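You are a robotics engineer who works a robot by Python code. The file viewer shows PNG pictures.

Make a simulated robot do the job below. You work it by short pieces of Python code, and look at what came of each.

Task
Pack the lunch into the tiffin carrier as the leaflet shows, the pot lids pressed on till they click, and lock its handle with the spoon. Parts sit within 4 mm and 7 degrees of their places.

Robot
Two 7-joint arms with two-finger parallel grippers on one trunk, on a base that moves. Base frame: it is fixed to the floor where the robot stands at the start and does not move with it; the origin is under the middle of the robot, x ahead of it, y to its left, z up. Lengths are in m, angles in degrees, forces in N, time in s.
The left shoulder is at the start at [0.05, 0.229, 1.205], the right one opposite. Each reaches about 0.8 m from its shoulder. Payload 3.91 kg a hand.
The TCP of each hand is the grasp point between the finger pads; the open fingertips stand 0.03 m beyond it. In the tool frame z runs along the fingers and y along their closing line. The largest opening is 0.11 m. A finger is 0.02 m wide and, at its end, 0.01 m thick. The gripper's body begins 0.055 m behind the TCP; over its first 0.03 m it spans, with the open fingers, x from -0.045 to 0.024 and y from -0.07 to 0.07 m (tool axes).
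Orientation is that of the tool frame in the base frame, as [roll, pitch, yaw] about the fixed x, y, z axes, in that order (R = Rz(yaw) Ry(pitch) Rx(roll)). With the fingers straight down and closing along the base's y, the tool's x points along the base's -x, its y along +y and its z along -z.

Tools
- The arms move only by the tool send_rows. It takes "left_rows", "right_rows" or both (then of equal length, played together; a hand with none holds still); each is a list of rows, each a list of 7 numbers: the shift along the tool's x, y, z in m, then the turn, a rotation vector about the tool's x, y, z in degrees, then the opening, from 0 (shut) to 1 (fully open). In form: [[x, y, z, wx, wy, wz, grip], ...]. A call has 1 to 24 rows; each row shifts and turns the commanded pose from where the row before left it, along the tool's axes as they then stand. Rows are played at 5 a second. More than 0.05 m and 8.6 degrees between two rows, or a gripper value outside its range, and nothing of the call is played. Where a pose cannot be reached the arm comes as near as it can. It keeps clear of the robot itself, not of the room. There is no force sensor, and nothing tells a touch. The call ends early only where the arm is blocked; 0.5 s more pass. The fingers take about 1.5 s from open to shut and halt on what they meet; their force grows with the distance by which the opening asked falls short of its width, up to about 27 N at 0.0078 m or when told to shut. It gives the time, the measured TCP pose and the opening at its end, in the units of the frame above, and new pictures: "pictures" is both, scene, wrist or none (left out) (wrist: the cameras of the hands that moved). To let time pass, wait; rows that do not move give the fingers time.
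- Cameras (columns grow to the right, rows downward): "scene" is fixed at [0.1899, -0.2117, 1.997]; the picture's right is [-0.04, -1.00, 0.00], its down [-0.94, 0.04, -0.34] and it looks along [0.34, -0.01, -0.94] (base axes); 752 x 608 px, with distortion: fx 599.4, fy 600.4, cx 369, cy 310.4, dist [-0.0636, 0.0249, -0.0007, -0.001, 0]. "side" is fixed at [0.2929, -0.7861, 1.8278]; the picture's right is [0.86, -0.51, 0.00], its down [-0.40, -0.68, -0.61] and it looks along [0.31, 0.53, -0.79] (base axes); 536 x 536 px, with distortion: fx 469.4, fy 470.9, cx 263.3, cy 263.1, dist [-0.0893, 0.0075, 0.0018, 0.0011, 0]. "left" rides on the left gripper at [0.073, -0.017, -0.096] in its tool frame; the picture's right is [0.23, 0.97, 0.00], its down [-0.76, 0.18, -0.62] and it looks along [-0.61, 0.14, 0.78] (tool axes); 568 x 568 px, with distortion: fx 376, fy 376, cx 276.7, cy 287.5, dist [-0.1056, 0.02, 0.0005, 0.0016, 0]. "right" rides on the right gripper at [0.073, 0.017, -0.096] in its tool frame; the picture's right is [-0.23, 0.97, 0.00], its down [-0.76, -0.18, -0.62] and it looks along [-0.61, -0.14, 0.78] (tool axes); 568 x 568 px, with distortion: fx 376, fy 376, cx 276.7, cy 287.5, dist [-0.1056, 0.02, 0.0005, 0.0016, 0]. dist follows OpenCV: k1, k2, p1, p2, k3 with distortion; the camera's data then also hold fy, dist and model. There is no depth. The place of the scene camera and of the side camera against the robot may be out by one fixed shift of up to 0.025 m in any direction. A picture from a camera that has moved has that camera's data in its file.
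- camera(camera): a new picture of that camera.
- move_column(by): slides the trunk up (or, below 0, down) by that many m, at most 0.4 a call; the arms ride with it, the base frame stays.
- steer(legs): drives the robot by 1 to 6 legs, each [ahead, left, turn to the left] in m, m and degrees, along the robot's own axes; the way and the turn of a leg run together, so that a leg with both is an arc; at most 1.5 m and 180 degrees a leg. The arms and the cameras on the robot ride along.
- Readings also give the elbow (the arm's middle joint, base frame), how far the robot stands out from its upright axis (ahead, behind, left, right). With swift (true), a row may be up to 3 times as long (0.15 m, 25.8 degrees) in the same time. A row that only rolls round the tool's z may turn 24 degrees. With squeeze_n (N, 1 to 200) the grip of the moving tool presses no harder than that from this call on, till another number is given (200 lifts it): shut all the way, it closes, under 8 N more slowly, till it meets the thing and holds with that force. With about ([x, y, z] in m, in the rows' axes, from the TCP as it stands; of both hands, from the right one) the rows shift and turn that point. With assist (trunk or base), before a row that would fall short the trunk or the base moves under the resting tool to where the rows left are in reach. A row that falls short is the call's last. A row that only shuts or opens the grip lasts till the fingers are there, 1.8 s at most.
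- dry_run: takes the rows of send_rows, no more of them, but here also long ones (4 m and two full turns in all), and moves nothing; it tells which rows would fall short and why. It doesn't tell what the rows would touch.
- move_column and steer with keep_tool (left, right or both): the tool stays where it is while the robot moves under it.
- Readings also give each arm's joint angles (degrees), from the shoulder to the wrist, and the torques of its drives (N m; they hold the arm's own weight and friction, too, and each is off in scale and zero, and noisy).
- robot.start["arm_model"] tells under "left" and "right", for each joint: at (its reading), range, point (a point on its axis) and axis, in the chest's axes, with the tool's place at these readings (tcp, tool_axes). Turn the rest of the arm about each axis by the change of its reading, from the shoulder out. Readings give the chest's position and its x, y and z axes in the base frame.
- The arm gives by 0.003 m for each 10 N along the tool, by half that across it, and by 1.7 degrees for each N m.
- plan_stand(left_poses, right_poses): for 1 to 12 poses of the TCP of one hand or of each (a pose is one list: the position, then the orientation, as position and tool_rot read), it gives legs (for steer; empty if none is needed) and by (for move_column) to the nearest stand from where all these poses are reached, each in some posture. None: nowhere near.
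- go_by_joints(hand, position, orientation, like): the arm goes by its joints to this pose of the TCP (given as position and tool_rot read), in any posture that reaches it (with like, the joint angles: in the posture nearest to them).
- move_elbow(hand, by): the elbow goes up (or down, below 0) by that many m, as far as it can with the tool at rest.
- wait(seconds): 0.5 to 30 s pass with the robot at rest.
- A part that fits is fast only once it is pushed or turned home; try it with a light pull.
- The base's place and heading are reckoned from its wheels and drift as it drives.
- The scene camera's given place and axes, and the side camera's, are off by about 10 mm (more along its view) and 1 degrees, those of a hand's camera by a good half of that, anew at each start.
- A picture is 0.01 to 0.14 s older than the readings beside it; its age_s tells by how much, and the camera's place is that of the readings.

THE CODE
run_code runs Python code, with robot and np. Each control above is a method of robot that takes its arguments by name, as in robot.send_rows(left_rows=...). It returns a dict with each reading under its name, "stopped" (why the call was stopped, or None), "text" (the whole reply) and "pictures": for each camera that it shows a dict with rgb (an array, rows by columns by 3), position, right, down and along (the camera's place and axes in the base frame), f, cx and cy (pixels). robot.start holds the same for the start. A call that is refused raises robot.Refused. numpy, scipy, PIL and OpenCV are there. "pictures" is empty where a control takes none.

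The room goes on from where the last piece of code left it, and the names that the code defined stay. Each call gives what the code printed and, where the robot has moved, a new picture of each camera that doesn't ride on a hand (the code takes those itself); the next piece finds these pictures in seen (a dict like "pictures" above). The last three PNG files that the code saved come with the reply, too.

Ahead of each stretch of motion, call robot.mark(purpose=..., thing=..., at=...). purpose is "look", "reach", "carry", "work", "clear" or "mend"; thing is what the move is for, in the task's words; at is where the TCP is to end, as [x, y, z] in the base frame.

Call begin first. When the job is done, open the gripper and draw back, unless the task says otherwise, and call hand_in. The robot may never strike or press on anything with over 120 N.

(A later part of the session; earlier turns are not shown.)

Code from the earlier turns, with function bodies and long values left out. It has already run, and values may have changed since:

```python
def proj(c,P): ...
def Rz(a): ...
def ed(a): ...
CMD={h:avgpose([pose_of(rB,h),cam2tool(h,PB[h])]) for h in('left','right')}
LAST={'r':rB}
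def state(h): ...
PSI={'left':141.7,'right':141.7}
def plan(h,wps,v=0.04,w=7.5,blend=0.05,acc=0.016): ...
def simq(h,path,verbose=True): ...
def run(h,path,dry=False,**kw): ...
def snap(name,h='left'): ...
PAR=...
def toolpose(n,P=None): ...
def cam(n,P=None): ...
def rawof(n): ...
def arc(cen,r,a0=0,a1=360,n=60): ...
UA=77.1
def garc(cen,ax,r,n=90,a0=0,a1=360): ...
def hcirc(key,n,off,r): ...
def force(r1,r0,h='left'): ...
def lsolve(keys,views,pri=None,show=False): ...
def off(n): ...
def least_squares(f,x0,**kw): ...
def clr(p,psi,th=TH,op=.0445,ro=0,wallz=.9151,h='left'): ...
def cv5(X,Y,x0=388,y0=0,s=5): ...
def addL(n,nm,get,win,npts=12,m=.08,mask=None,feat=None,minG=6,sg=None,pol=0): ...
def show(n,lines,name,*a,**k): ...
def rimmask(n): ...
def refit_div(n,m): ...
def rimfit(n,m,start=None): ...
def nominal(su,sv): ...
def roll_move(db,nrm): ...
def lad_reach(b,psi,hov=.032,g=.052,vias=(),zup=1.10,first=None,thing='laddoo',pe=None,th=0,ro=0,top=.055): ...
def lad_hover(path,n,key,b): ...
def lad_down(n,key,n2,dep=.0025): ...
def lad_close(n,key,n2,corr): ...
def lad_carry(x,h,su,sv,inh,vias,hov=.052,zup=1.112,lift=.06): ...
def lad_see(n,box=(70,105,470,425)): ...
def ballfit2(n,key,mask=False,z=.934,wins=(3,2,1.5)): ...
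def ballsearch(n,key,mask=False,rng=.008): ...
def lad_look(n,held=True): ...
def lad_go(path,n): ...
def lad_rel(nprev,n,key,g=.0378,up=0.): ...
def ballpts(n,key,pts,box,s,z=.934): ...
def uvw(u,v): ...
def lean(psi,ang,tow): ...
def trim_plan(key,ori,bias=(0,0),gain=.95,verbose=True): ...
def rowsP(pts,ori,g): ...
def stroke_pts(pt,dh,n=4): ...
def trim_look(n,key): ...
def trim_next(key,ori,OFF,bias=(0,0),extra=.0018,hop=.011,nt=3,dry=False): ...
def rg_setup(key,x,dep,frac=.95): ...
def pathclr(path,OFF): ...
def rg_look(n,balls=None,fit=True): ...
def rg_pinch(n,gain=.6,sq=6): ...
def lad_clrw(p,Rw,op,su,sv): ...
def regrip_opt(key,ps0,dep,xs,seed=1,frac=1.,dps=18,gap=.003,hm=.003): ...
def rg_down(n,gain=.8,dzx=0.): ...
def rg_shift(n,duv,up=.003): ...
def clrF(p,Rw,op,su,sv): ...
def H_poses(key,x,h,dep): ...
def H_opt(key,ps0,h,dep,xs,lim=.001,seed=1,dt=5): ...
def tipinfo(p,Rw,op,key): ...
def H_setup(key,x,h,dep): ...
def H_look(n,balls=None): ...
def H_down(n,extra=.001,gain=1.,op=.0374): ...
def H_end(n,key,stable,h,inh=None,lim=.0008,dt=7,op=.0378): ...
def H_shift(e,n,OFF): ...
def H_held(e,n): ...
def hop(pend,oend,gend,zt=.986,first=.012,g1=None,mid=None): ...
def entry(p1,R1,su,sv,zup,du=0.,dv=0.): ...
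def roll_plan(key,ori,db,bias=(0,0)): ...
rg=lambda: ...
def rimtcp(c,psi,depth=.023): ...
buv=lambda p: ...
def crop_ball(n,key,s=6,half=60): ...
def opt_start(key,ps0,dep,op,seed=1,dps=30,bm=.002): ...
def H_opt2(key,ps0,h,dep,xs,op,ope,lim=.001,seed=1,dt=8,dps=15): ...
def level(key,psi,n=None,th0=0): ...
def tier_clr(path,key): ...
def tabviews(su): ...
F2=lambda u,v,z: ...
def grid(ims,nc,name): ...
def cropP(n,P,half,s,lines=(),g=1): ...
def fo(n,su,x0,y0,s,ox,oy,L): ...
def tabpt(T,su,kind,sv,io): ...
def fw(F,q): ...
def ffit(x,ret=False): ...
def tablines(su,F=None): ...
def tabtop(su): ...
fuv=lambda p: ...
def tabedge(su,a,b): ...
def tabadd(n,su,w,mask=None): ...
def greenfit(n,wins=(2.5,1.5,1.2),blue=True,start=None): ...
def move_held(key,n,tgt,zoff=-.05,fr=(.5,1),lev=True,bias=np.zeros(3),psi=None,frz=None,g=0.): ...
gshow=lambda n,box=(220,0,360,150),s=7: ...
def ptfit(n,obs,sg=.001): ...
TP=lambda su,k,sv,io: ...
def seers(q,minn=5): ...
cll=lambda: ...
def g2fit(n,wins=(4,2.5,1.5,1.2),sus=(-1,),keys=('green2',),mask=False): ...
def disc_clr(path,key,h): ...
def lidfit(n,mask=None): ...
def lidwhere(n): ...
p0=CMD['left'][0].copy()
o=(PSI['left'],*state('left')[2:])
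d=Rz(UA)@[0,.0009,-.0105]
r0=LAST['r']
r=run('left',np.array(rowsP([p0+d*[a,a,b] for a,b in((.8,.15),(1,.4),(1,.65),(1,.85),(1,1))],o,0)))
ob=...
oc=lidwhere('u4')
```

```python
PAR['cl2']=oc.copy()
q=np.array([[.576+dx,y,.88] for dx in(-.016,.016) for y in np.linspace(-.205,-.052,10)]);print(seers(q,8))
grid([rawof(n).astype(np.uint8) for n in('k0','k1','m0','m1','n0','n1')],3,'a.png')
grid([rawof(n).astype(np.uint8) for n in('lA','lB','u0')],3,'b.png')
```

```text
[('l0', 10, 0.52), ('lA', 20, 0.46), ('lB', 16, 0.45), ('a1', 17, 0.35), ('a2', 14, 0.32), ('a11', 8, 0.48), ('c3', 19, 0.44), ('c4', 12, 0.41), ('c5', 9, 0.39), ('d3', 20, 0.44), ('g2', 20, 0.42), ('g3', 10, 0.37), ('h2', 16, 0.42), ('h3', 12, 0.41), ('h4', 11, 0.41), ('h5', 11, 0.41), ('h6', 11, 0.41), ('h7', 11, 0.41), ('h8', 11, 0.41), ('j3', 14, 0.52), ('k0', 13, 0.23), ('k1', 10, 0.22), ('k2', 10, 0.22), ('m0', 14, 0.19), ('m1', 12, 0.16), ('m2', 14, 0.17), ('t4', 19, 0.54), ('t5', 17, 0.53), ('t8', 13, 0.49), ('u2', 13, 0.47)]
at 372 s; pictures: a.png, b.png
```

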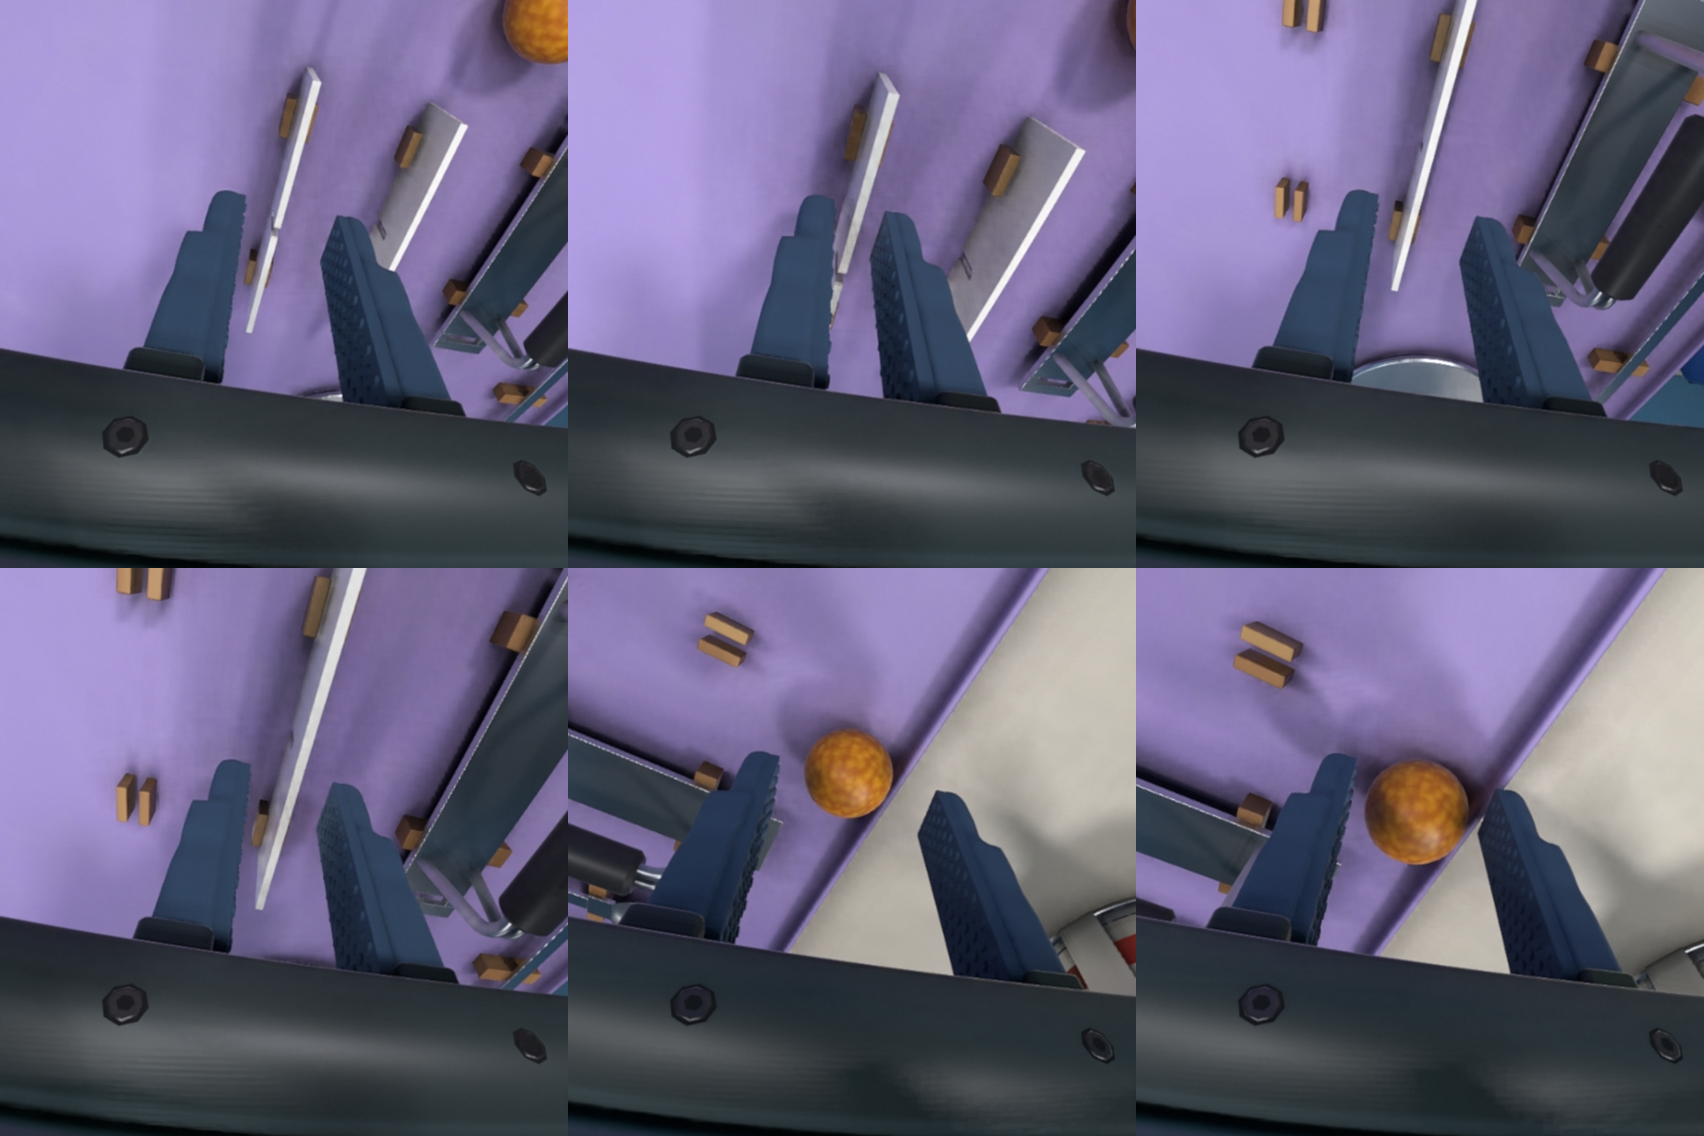

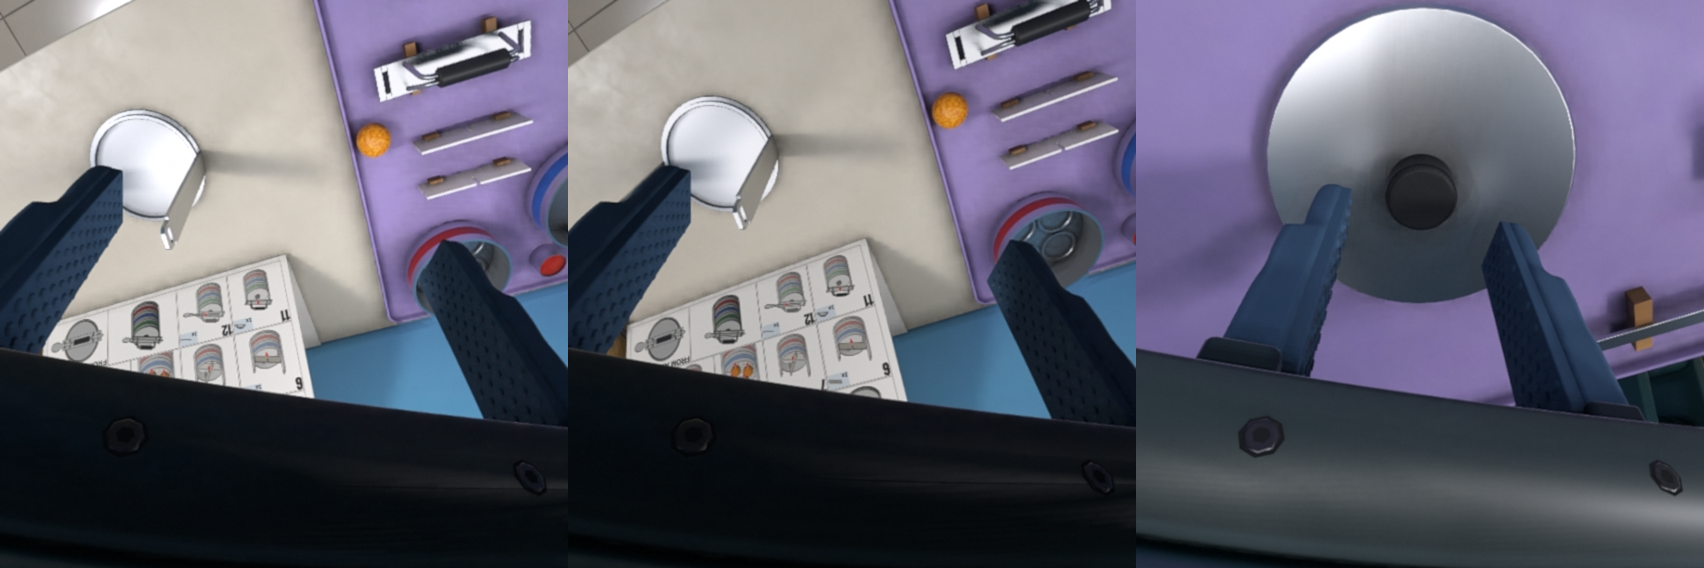

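```python
PAR['hp']=np.array([.5738,-.1293,.879,np.radians(87.9)]);PAR['hd']=np.array([.078,.0167,.068,.003,.011,.032,.0085,.033])  # half len, half wid, slot u, slot half-w, slot half-len, bar z, bar r, bar half len
hpose0=lambda P:(P['hp'][:3],Rz(np.degrees(P['hp'][3])))
def hlines(o,Ro,D=None):
    D=PAR['hd'] if D is None else D;T=lambda q:np.asarray(q,float)@Ro.T+o;rect=lambda u0,u1,w,z:T([[u0,-w,z],[u1,-w,z],[u1,w,z],[u0,w,z],[u0,-w,z]])
    L=[rect(-D[0],D[0],D[1],0)]+[rect(s*D[2]-D[3],s*D[2]+D[3],D[4],0) for s in(1,-1)]
    a=np.linspace(0,2*np.pi,30)
    for s in(1,-1): L.append(T(np.c_[s*D[7]+0*a,D[6]*np.cos(a),D[5]+D[6]*np.sin(a)]))
    return L
def barsil(n,pose,sg):
    def get(P):
        o,Ro=pose(P);D=P['hd'];A=o+Ro@[0,0,D[5]];ax=Ro[:,0];c=cam(n,P)['position'];w=c-A;w-=ax*(w@ax);d=np.linalg.norm(w);w/=d;t=np.cross(ax,w);k=D[6]/d
        e=A+D[6]*(k*w+sg*np.sqrt(1-k*k)*t);return e-ax*D[7],e+ax*D[7]
    return get
def hshow(n,pose,name,box,s,**k): show(n,hlines(*pose(PAR))+[np.array(barsil(n,pose,sg)(PAR)) for sg in(1,-1)],name,box,s,**k)
hshow('m0',hpose0,'a.png',(360,0,568,330),4,dots=False);hshow('lA',hpose0,'b.png',(360,0,550,120),7,dots=False);hshow('n0',hpose0,'c.png',(0,140,240,360),5,dots=False)
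```

```text
at 372 s; pictures: a.png, b.png, c.png
```

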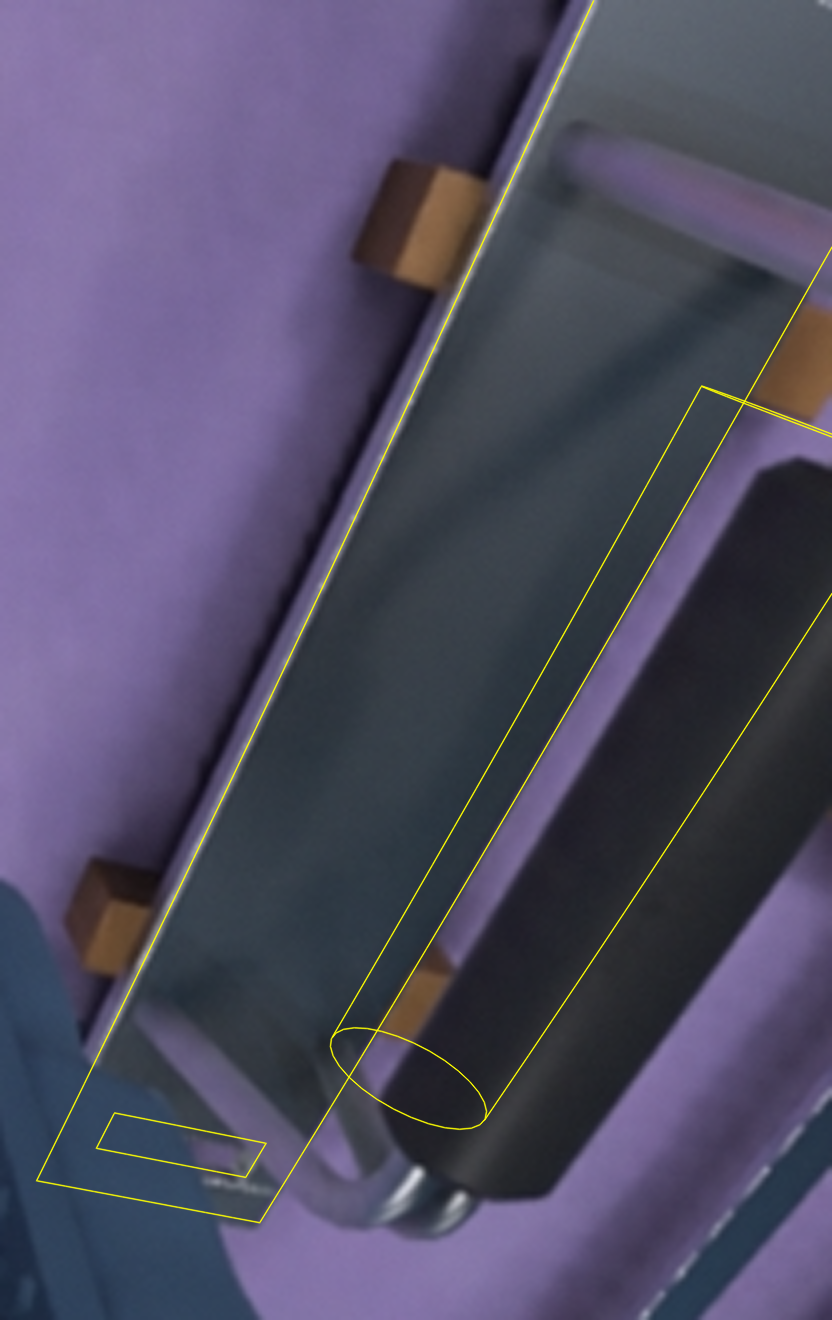

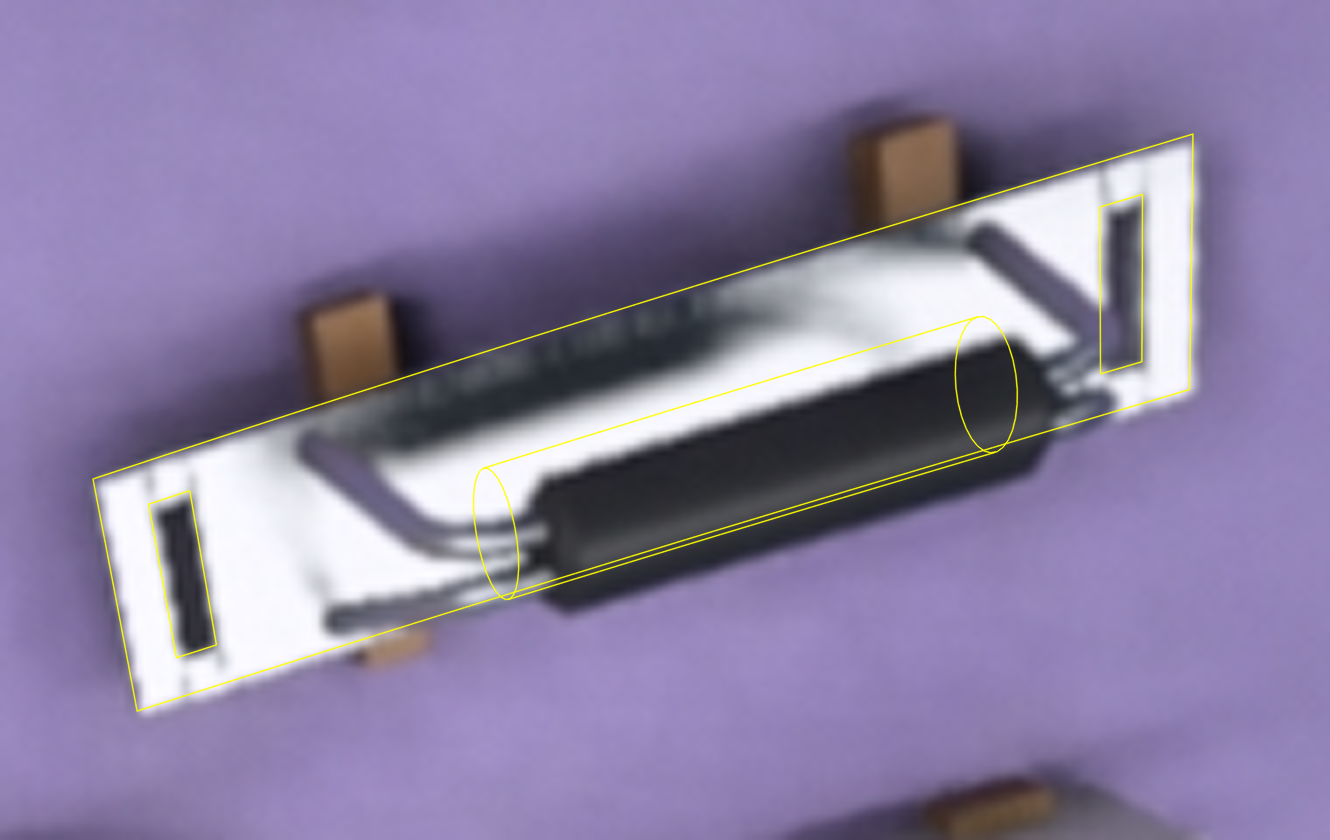

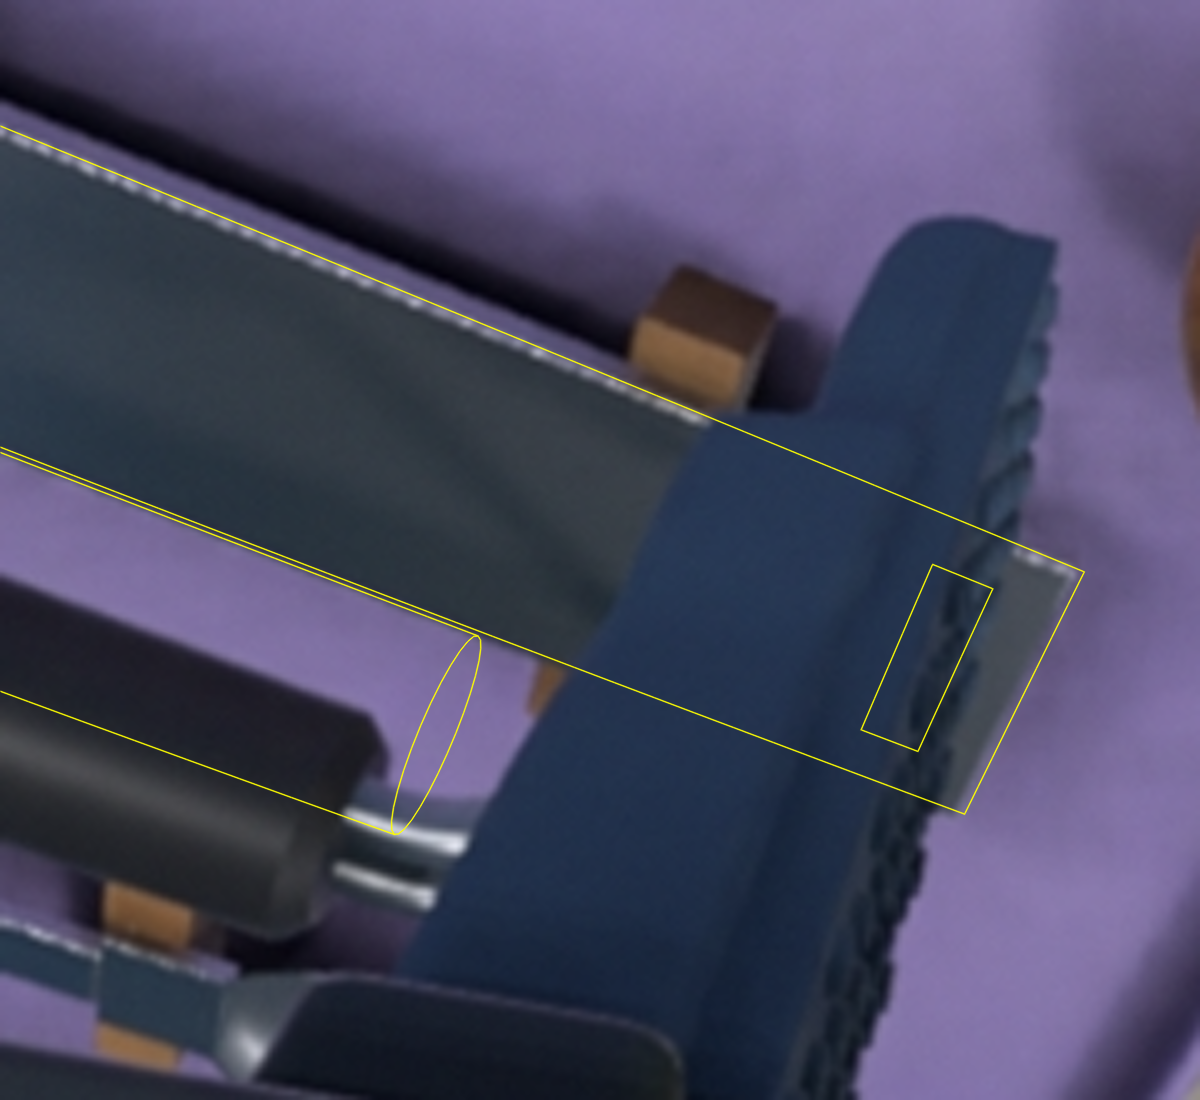

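```python
PAR['hd'][5:8]=[.043,.009,.030]
VS=['m0','n0','k0','lA','m1']
def hedge(pose,a,b): return lambda P:(lambda o,Ro:(o+Ro@np.asarray(a(P['hd'])),o+Ro@np.asarray(b(P['hd']))))(*pose(P))
for n in VS: PAR.setdefault('v_'+n,np.zeros(6))
for w in(7,3,1.5):
    for n in VS:
        for sg in(1,-1): addL(n,f'bar{sg}',barsil(n,hpose0,sg),w if n!='lA' else min(w,3),npts=20,m=.1,minG=8)
    hd0=PAR['hd'].copy();lsolve(['hd'],VS,pri=lambda P:(P['hd']-hd0)[[0,1,2,3,4,7]]/1e-5)
print(PAR['hd']*1000)
hshow('m0',hpose0,'a.png',(360,0,568,330),3);hshow('n0',hpose0,'c.png',(0,140,240,360),4)
PH=np.degrees(PAR['hp'][3])+180
pe=PAR['hp'][:3]+[0,0,PAR['hd'][5]+.03-.013];print(pe,PH)
```

```text
[78.         16.7        68.          3.         11.         44.84533681  8.79883336 30.        ]
[ 0.5738     -0.1293      0.94084534] 267.9
at 372 s; pictures: a.png, c.png
```

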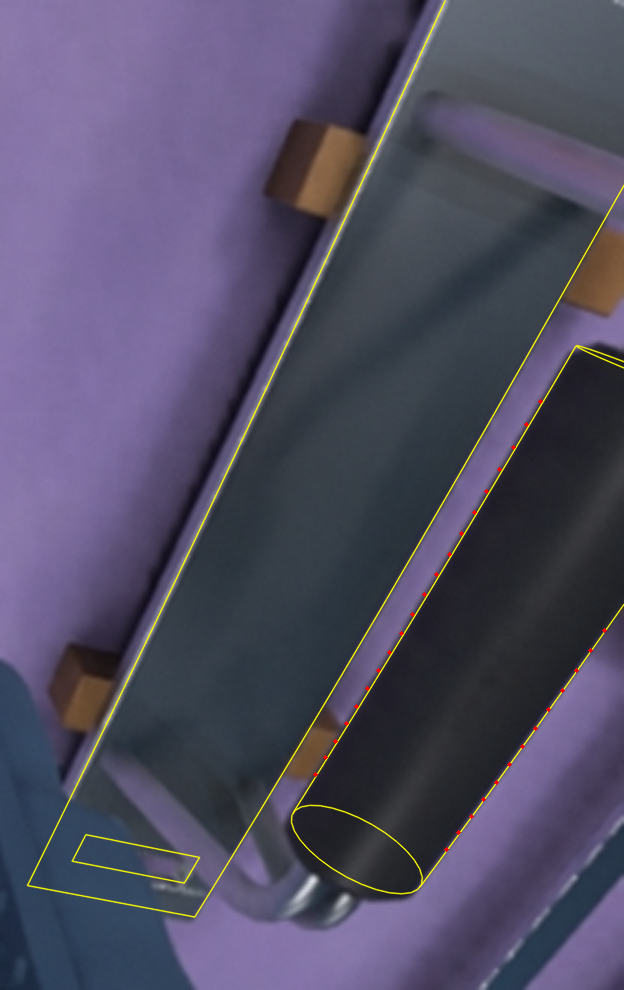

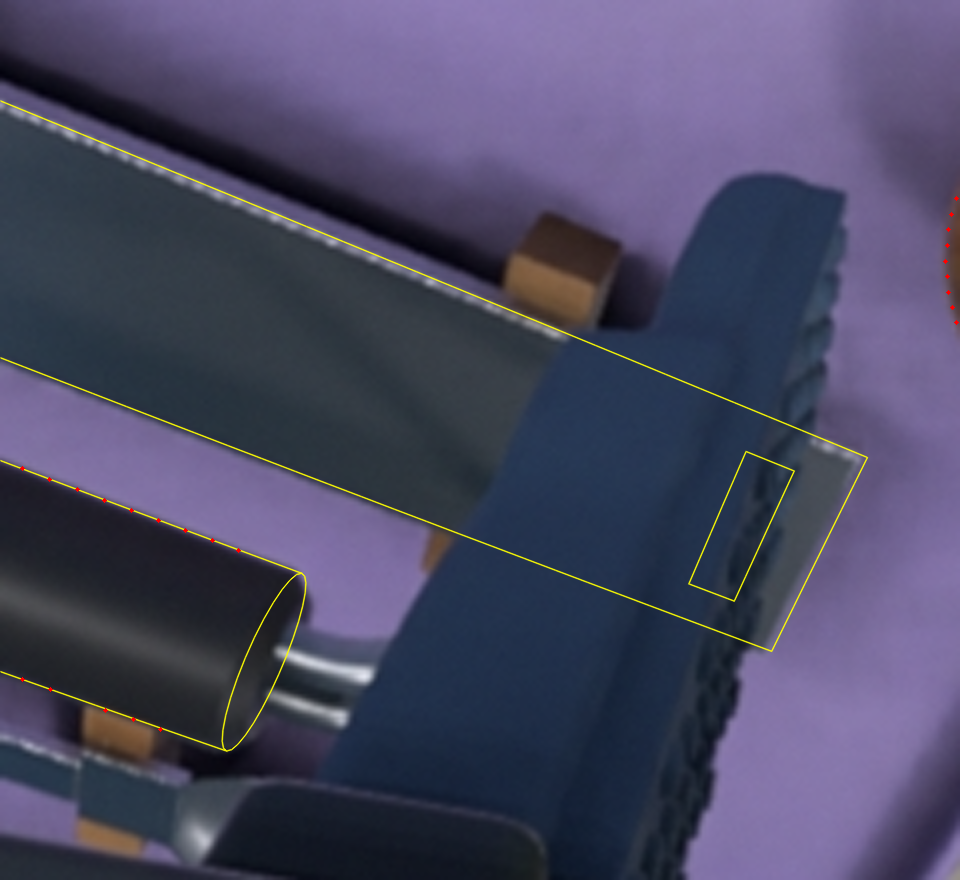

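```python
pe=PAR['hp'][:3]+[0,0,PAR['hd'][5]+.017]+ed(PH)*.017
p0=CMD['left'][0].copy();o=(PSI['left'],*state('left')[2:])
robot.mark(purpose='clear',thing='carrier lid',at=[float(p0[0]),float(p0[1]),1.095])
r0=LAST['r'];r=run('left',np.array([np.r_[p0+[0,0,.0022],o,0],np.r_[p0+[0,0,.0022],o,.042]]));print(force(r,r0))
OFFH=np.array([.001,.002,0])
W=[dict(d=[0,0,.02],v=.018,b=.01),dict(p=np.r_[p0[:2]+[0,.004],1.098],th=0,ro=0,v=.035,b=.016),dict(p=np.array([.578,-.36,1.098]),psi=288,b=.04),dict(p=pe+OFFH+[0,0,.075],psi=PH,g=.05,b=.035),dict(p=pe+OFFH+[0,0,.036],v=.025)]
path=plan('left',W,v=.047,w=8.3,acc=.02)
cl=np.array([clr(k[:3],k[3],k[4],k[6],k[5],1.011) for k in np.vstack([np.linspace(a,b_,4) for a,b_ in zip(path[:-1],path[1:])])]);print(cl.min(0))
simq('left',path);print(path.round(3));run('left',path,dry=True)
```

```text
t=372.3 read-cmd [-0.58 -1.78  2.17 -0.01 -0.    0.2 ] open 0.0414 q [99.0, 10.2, -99.0, 67.9, -78.8, 86.5, 37.1] chestz 1.201 ["left joints allow a turn about the tool's z of: [210.0, -140.0]"]
[-0.9 -1.1 -1.5]
[ 21.3  71.1 117.6  33.8]
rows 11 err 0.0 minmargin [ 64.  33.  41.  13.  69.  24. 135.] end [  97.   76. -106.  130.  -95.   82.    1.]
[[  0.568  -0.48    1.06  302.      0.106  -0.28    0.042]
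 [  0.568  -0.475   1.092 301.72    0.018  -0.049   0.042]
 [  0.572  -0.432   1.098 296.629   0.      0.      0.042]
 [  0.576  -0.386   1.098 291.104   0.      0.      0.042]
 [  0.577  -0.34    1.09  286.19    0.      0.      0.043]
 [  0.577  -0.296   1.074 282.069   0.      0.      0.044]
 [  0.576  -0.253   1.057 278.029   0.      0.      0.046]
 [  0.575  -0.21    1.041 273.988   0.      0.      0.048]
 [  0.575  -0.167   1.024 269.985   0.      0.      0.049]
 [  0.574  -0.145   0.996 268.01    0.      0.      0.05 ]
 [  0.574  -0.144   0.977 267.9     0.      0.      0.05 ]]
every row is in reach
at 372 s; pictures: scene, side
```

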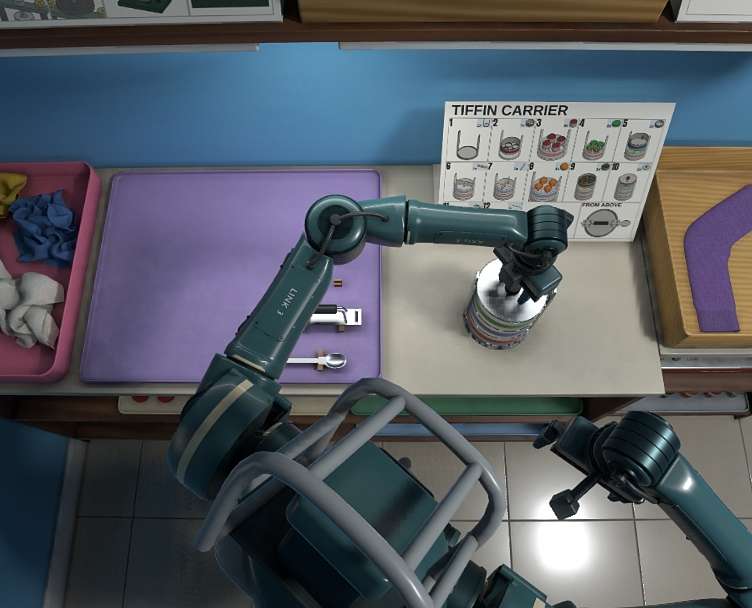

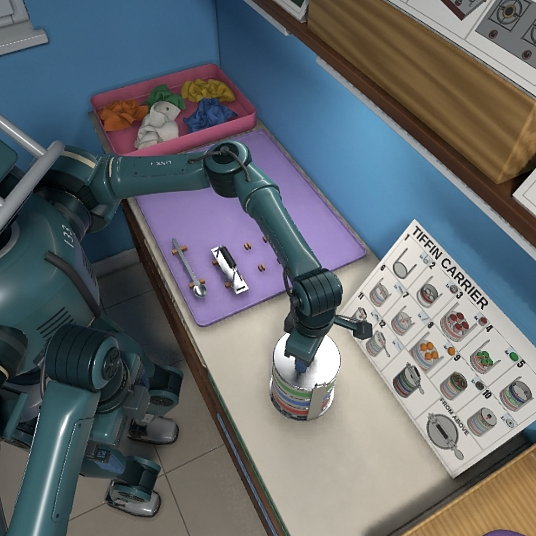

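```python
robot.mark(purpose='reach',thing='handle',at=[float(v) for v in pe])
r=run('left',path);snap('w0');PAR['v_w0']=np.zeros(6)
hshow('w0',hpose0,'a.png',(120,0,568,400),3,dots=False)
```

```text
t=375.2 read-cmd [-0.48 -0.11  1.35 -0.1   0.1  -0.2 ] open 0.0498 q [94.9, 76.0, -102.6, 130.5, -94.1, 83.1, 0.7] chestz 1.203 ["left joints allow a turn about the tool's z of: [170.0, -170.0]"]
w0 cam-cmd [-0.24 -0.72  1.25 -0.26  0.11 -0.18]
at 375 s; pictures: scene, side, a.png
```

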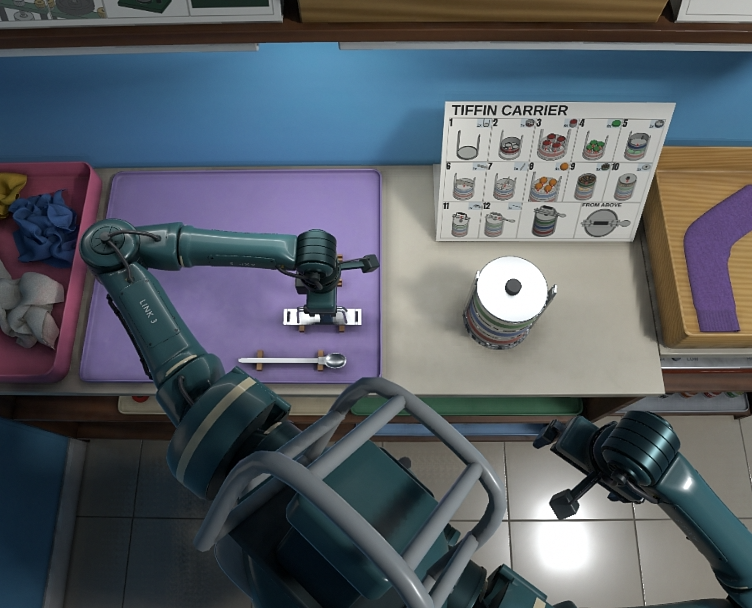

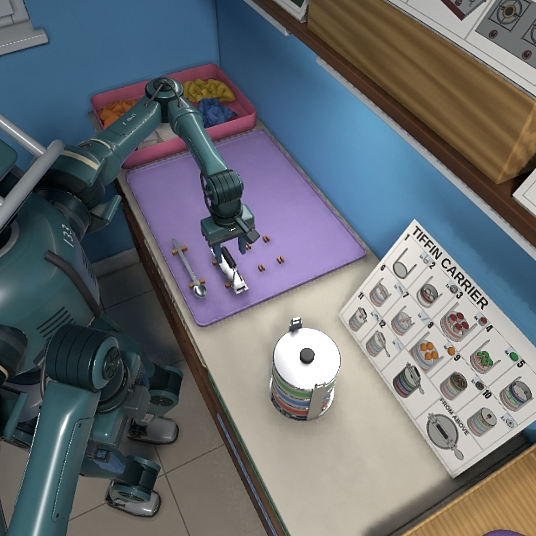

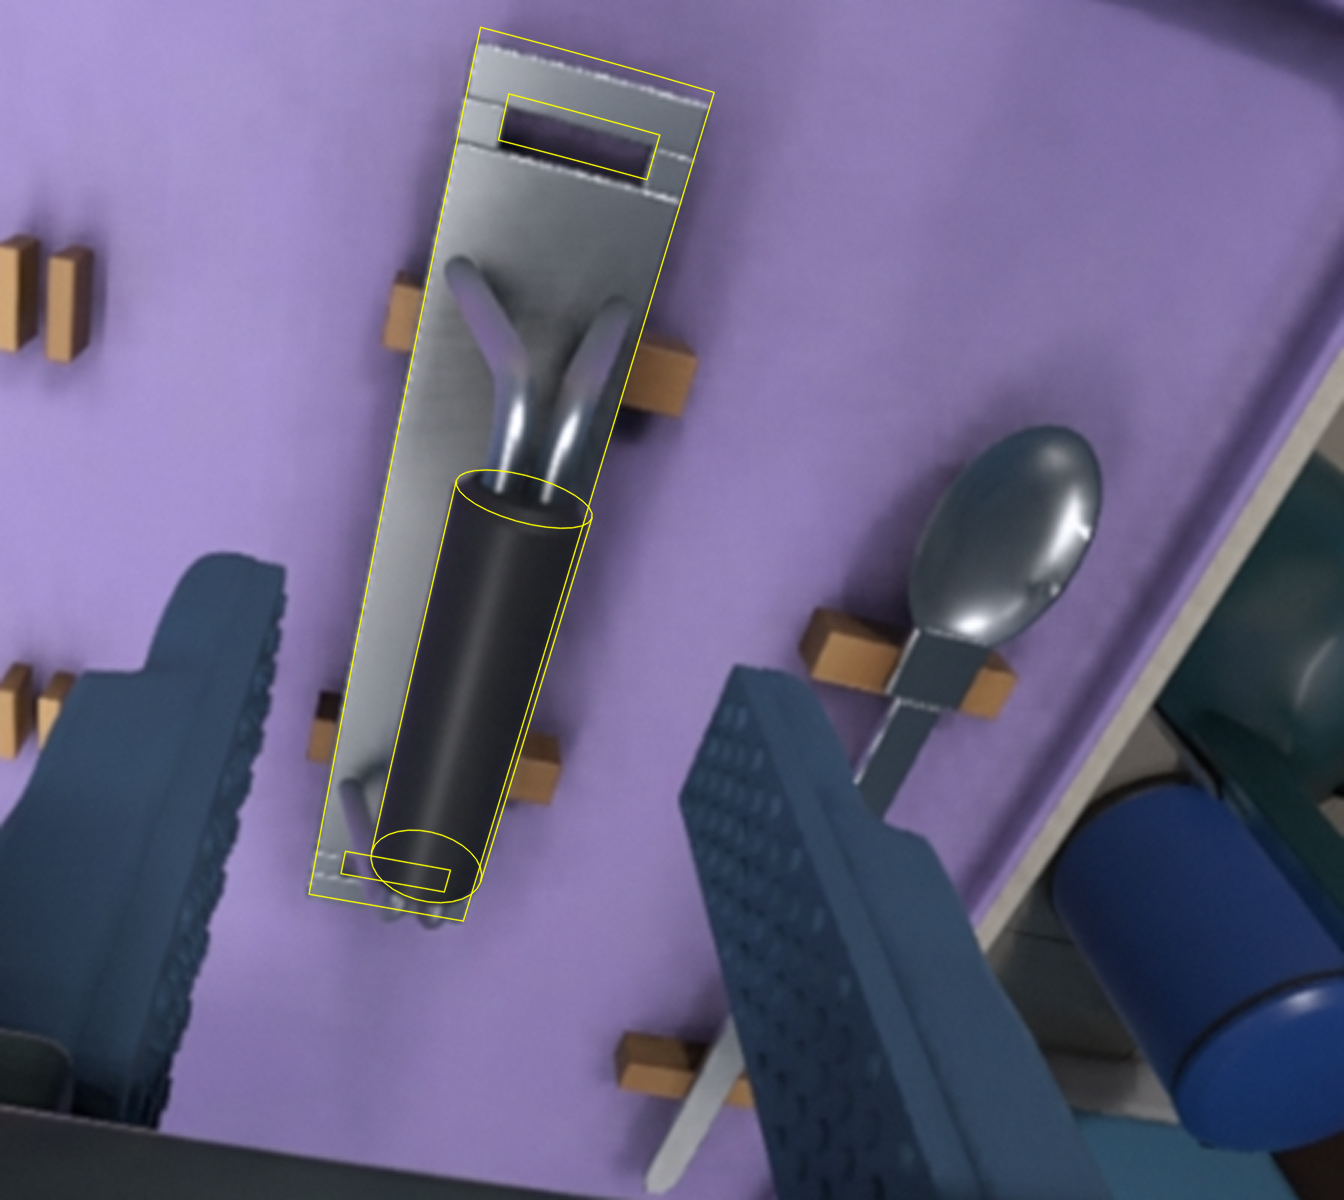

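```python
def hadd(n,pose,w,mask=None,near=-1):
    s=near
    E_={'side+':(lambda D:[s*D[0],D[1],0],lambda D:[-s*.04,D[1],0],30),'side-':(lambda D:[s*D[0],-D[1],0],lambda D:[s*.035,-D[1],0],12),
        'end':(lambda D:[s*D[0],-D[1],0],lambda D:[s*D[0],D[1],0],10),
        'so':(lambda D:[s*(D[2]+D[3]),-D[4],0],lambda D:[s*(D[2]+D[3]),D[4],0],10),'si':(lambda D:[s*(D[2]-D[3]),-D[4],0],lambda D:[s*(D[2]-D[3]),D[4],0],10),
        's+':(lambda D:[s*(D[2]-D[3]),D[4],0],lambda D:[s*(D[2]+D[3]),D[4],0],4),'s-':(lambda D:[s*(D[2]-D[3]),-D[4],0],lambda D:[s*(D[2]+D[3]),-D[4],0],4)}
    for k,(a,b,npt) in E_.items(): addL(n,k,hedge(pose,a,b),w,npts=npt,m=.08 if npt>4 else .2,mask=mask,minG=5)
    for sg in(1,-1): addL(n,f'bar{sg}',barsil(n,pose,sg),w,npts=20,m=.1,minG=8,mask=mask)
print(proj(cam('w0'),np.array([hpose0(PAR)[0]+hpose0(PAR)[1]@[-.07,s*.0167,0] for s in(1,-1)])))
show('w0',[],'a.png',(260,0,370,110),11,dots=False)
show('w0',[],'b.png',(200,260,300,320),11,dots=False)
```

```text
[[351.39253607  50.6040618 ]
 [275.22831563  29.94147822]]
at 375 s; pictures: a.png, b.png
```

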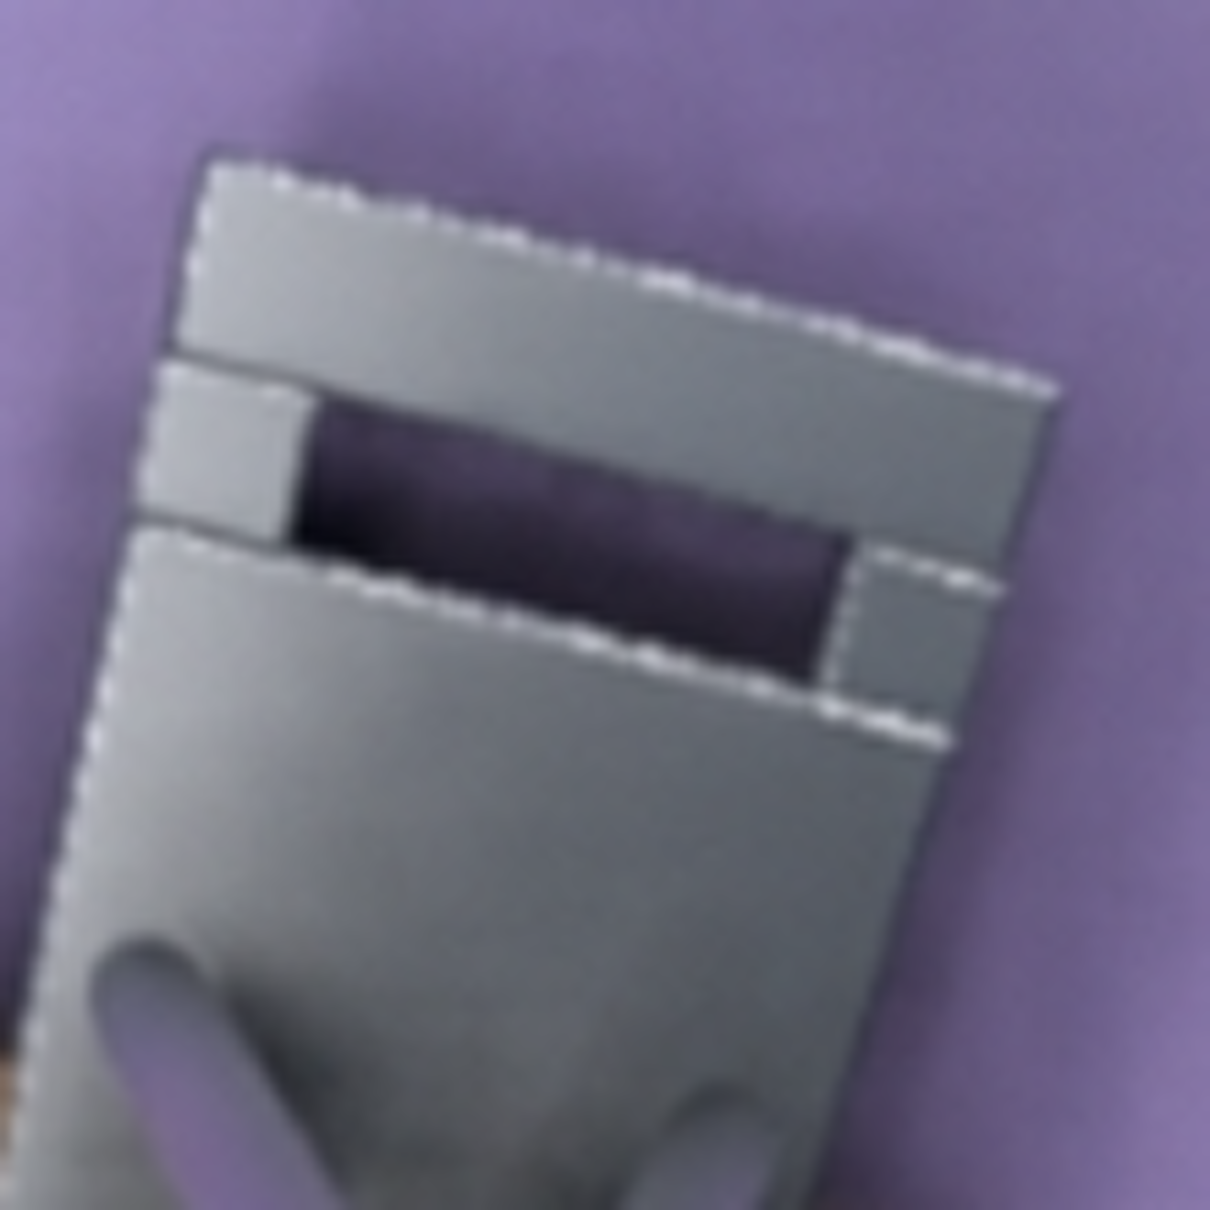

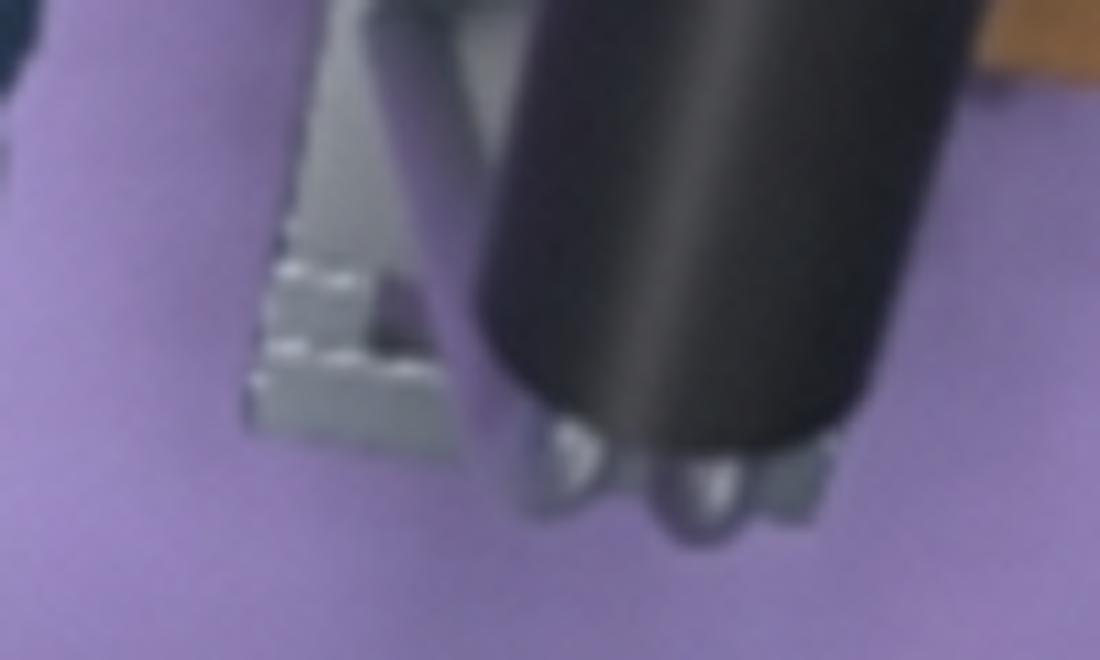

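```python
HPT={'e':lambda D,s,t:[s*D[0],t*D[1],0],'ow':lambda D,s,t:[s*(D[2]+D[3]),t*D[1],0],'iw':lambda D,s,t:[s*(D[2]-D[3]),t*D[1],0],'o':lambda D,s,t:[s*(D[2]+D[3]),t*D[4],0],'i':lambda D,s,t:[s*(D[2]-D[3]),t*D[4],0]}
ob=[(k,-1,t,cv5(X,Y,260,0,11)) for k,t,X,Y in(('e',-1,203,155),('e',1,1062,387),('ow',-1,163,355),('o',-1,320,392),('o',1,855,537),('ow',1,1005,585),('iw',-1,128,520),('i',-1,288,548),('i',1,815,697),('iw',1,955,740))]
ob+=[(k,1,t,cv5(X,Y,200,260,11)) for k,t,X,Y in(('e',-1,247,432),('e',1,816,526),('iw',-1,274,262),('i',-1,372,277),('ow',-1,260,342),('o',-1,366,356))]
c=cam('w0')
def f(x):
    Ro=Rz(np.degrees(x[3]));return np.r_[np.concatenate([(proj(c,(x[:3]+Ro@HPT[k](x[4:],s,t))[None])[0]-px)/.4 for k,s,t,px in ob]),(x[2]-.879)/.001,(x[6]-.0679)/.0002]
s=least_squares(f,np.r_[PAR['hp'],PAR['hd'][:5]],x_scale=.001);print(s.x*1000,np.degrees(s.x[3]),(s.fun*.4).round(1))
PAR['hp']=s.x[:4].copy();PAR['hd'][:5]=s.x[4:]
for w in(3,1.5):
    for sg in(1,-1): addL('w0',f'bar{sg}',barsil('w0',hpose0,sg),w,npts=20,m=.1,minG=8)
    hd0=PAR['hd'].copy();lsolve(['hd'],['w0','m0','n0'],pri=lambda P:(P['hd']-hd0)[[0,1,2,3,4,7]]/1e-5)
print(PAR['hd']*1000);p,Rw=toolpose('w0');o_,Ro=hpose0(PAR);print('bar in tool',(o_+[0,0,PAR['hd'][5]]-p)@Rw*1000,np.degrees(Ro[:,0]@Rw))
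hshow('w0',hpose0,'a.png',(180,0,400,330),4)
```

```text
[ 574.02759726 -127.81694515  878.85410982 1532.73113068   77.64245304   16.82014108   67.88426026    2.88156495   10.77712486] 87.81902491645015 [ 0.2 -0.2  0.1  0.4  0.  -0.2 -0.2  0.1  0.2  0.3 -0.  -0.3  0.1 -0.4 -0.6  0.6 -0.2 -0.1  0.2 -0.3 -0.3 -0.2 -0.4  0.3  0.1 -0.1  0.9  0.2  0.  -0.3 -0.
  0.2 -0.1 -0. ]
[77.64245304 16.82014108 67.88426026  2.88156495 10.77712486 45.03552591  8.78302369 30.        ]
bar in tool [-16.8537065    0.49819812  53.79025919] [-57.29563559   0.04543836  -0.12011666]
at 375 s; pictures: a.png
```

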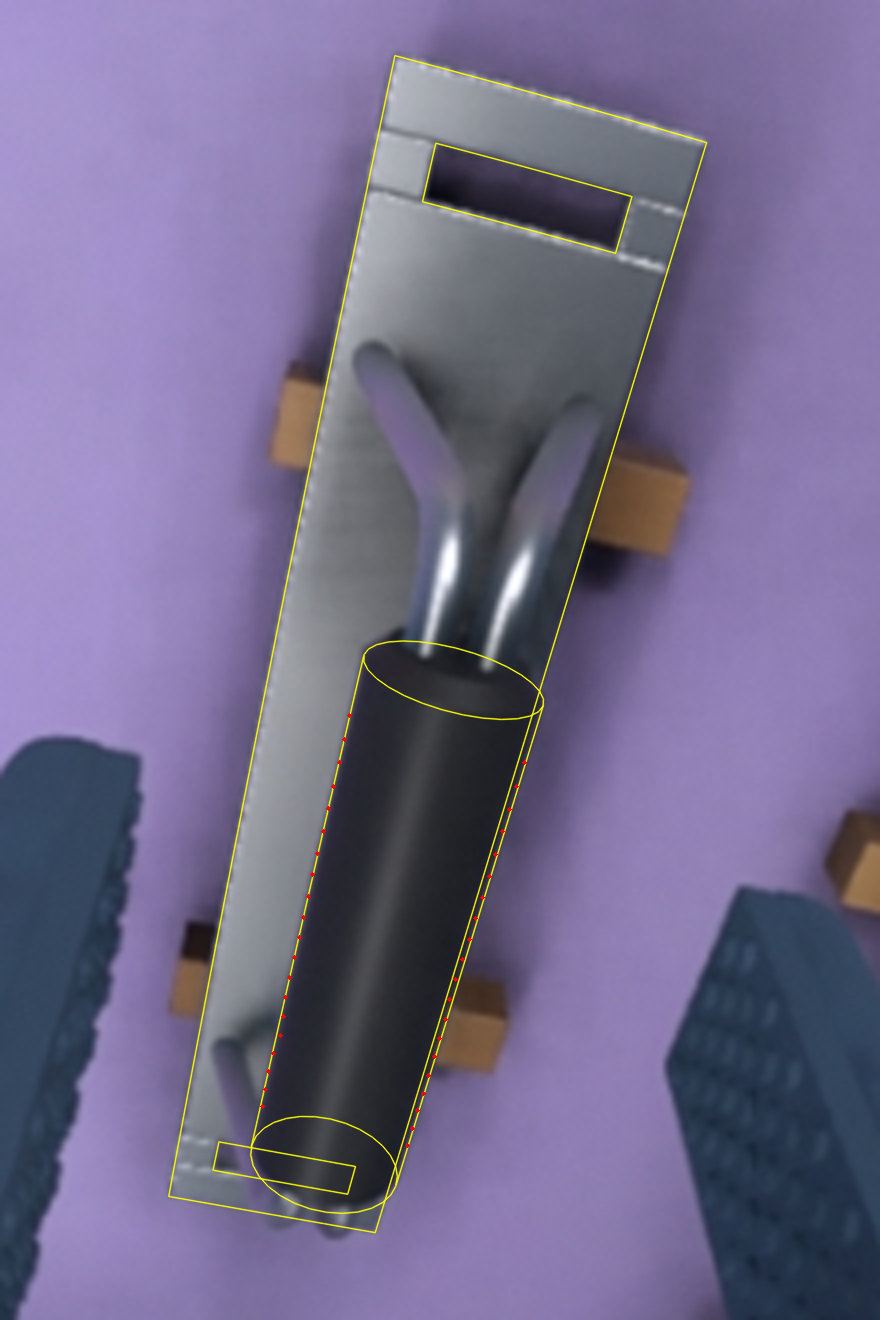

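```python
loc=(o_+[0,0,PAR['hd'][5]]-p)@Rw;d=Rw@(loc-[-.0175,0,.018]);print(d*1000);p0=CMD['left'][0].copy();o=(PH,0,0)
rows=[np.r_[p0+d*[sx,sx,sz],o,g] for sx,sz,g in((.6,.2,.045),(1,.55,.037),(1,.85,.03),(1,1,.028),(1,1,0))]
r0=LAST['r'];r=run('left',np.array(rows));print(force(r,r0))
snap('w1');PAR['v_w1']=np.zeros(6)
for w in(5,3,1.5):
    hadd('w1',hpose0,w);lsolve(['v_w1'],['w1'])
p,Rw=toolpose('w1');print(PAR['v_w1']*1000,'plate in tool',(PAR['hp'][:3]-p)@Rw*1000,'off',off('w1')*1000)
hshow('w1',hpose0,'a.png',(180,0,420,330),4)
```

```text
[ -0.56710778  -0.69985372 -35.78822632]
t=377.3 read-cmd [-0.41 -0.21  1.04 -0.2   0.01  0.3 ] open 0.0171 q [94.4, 74.6, -109.6, 129.4, -99.0, 77.3, 2.2] chestz 1.2002 ["left joints allow a turn about the tool's z of: [170.0, -170.0]"]
[ 2.4 -0.7 -4.3]
w1 cam-cmd [ 0.    0.14  1.59 -0.21  0.06  0.29]
[ 0.01614955  0.40936314  0.65152995 -0.17152112  0.00239903 -1.16861374] plate in tool [-16.95710585   0.02165728  63.68982092] off [ 0.11918663 -0.38556293 -1.52989204]
at 377 s; pictures: scene, side, a.png
```

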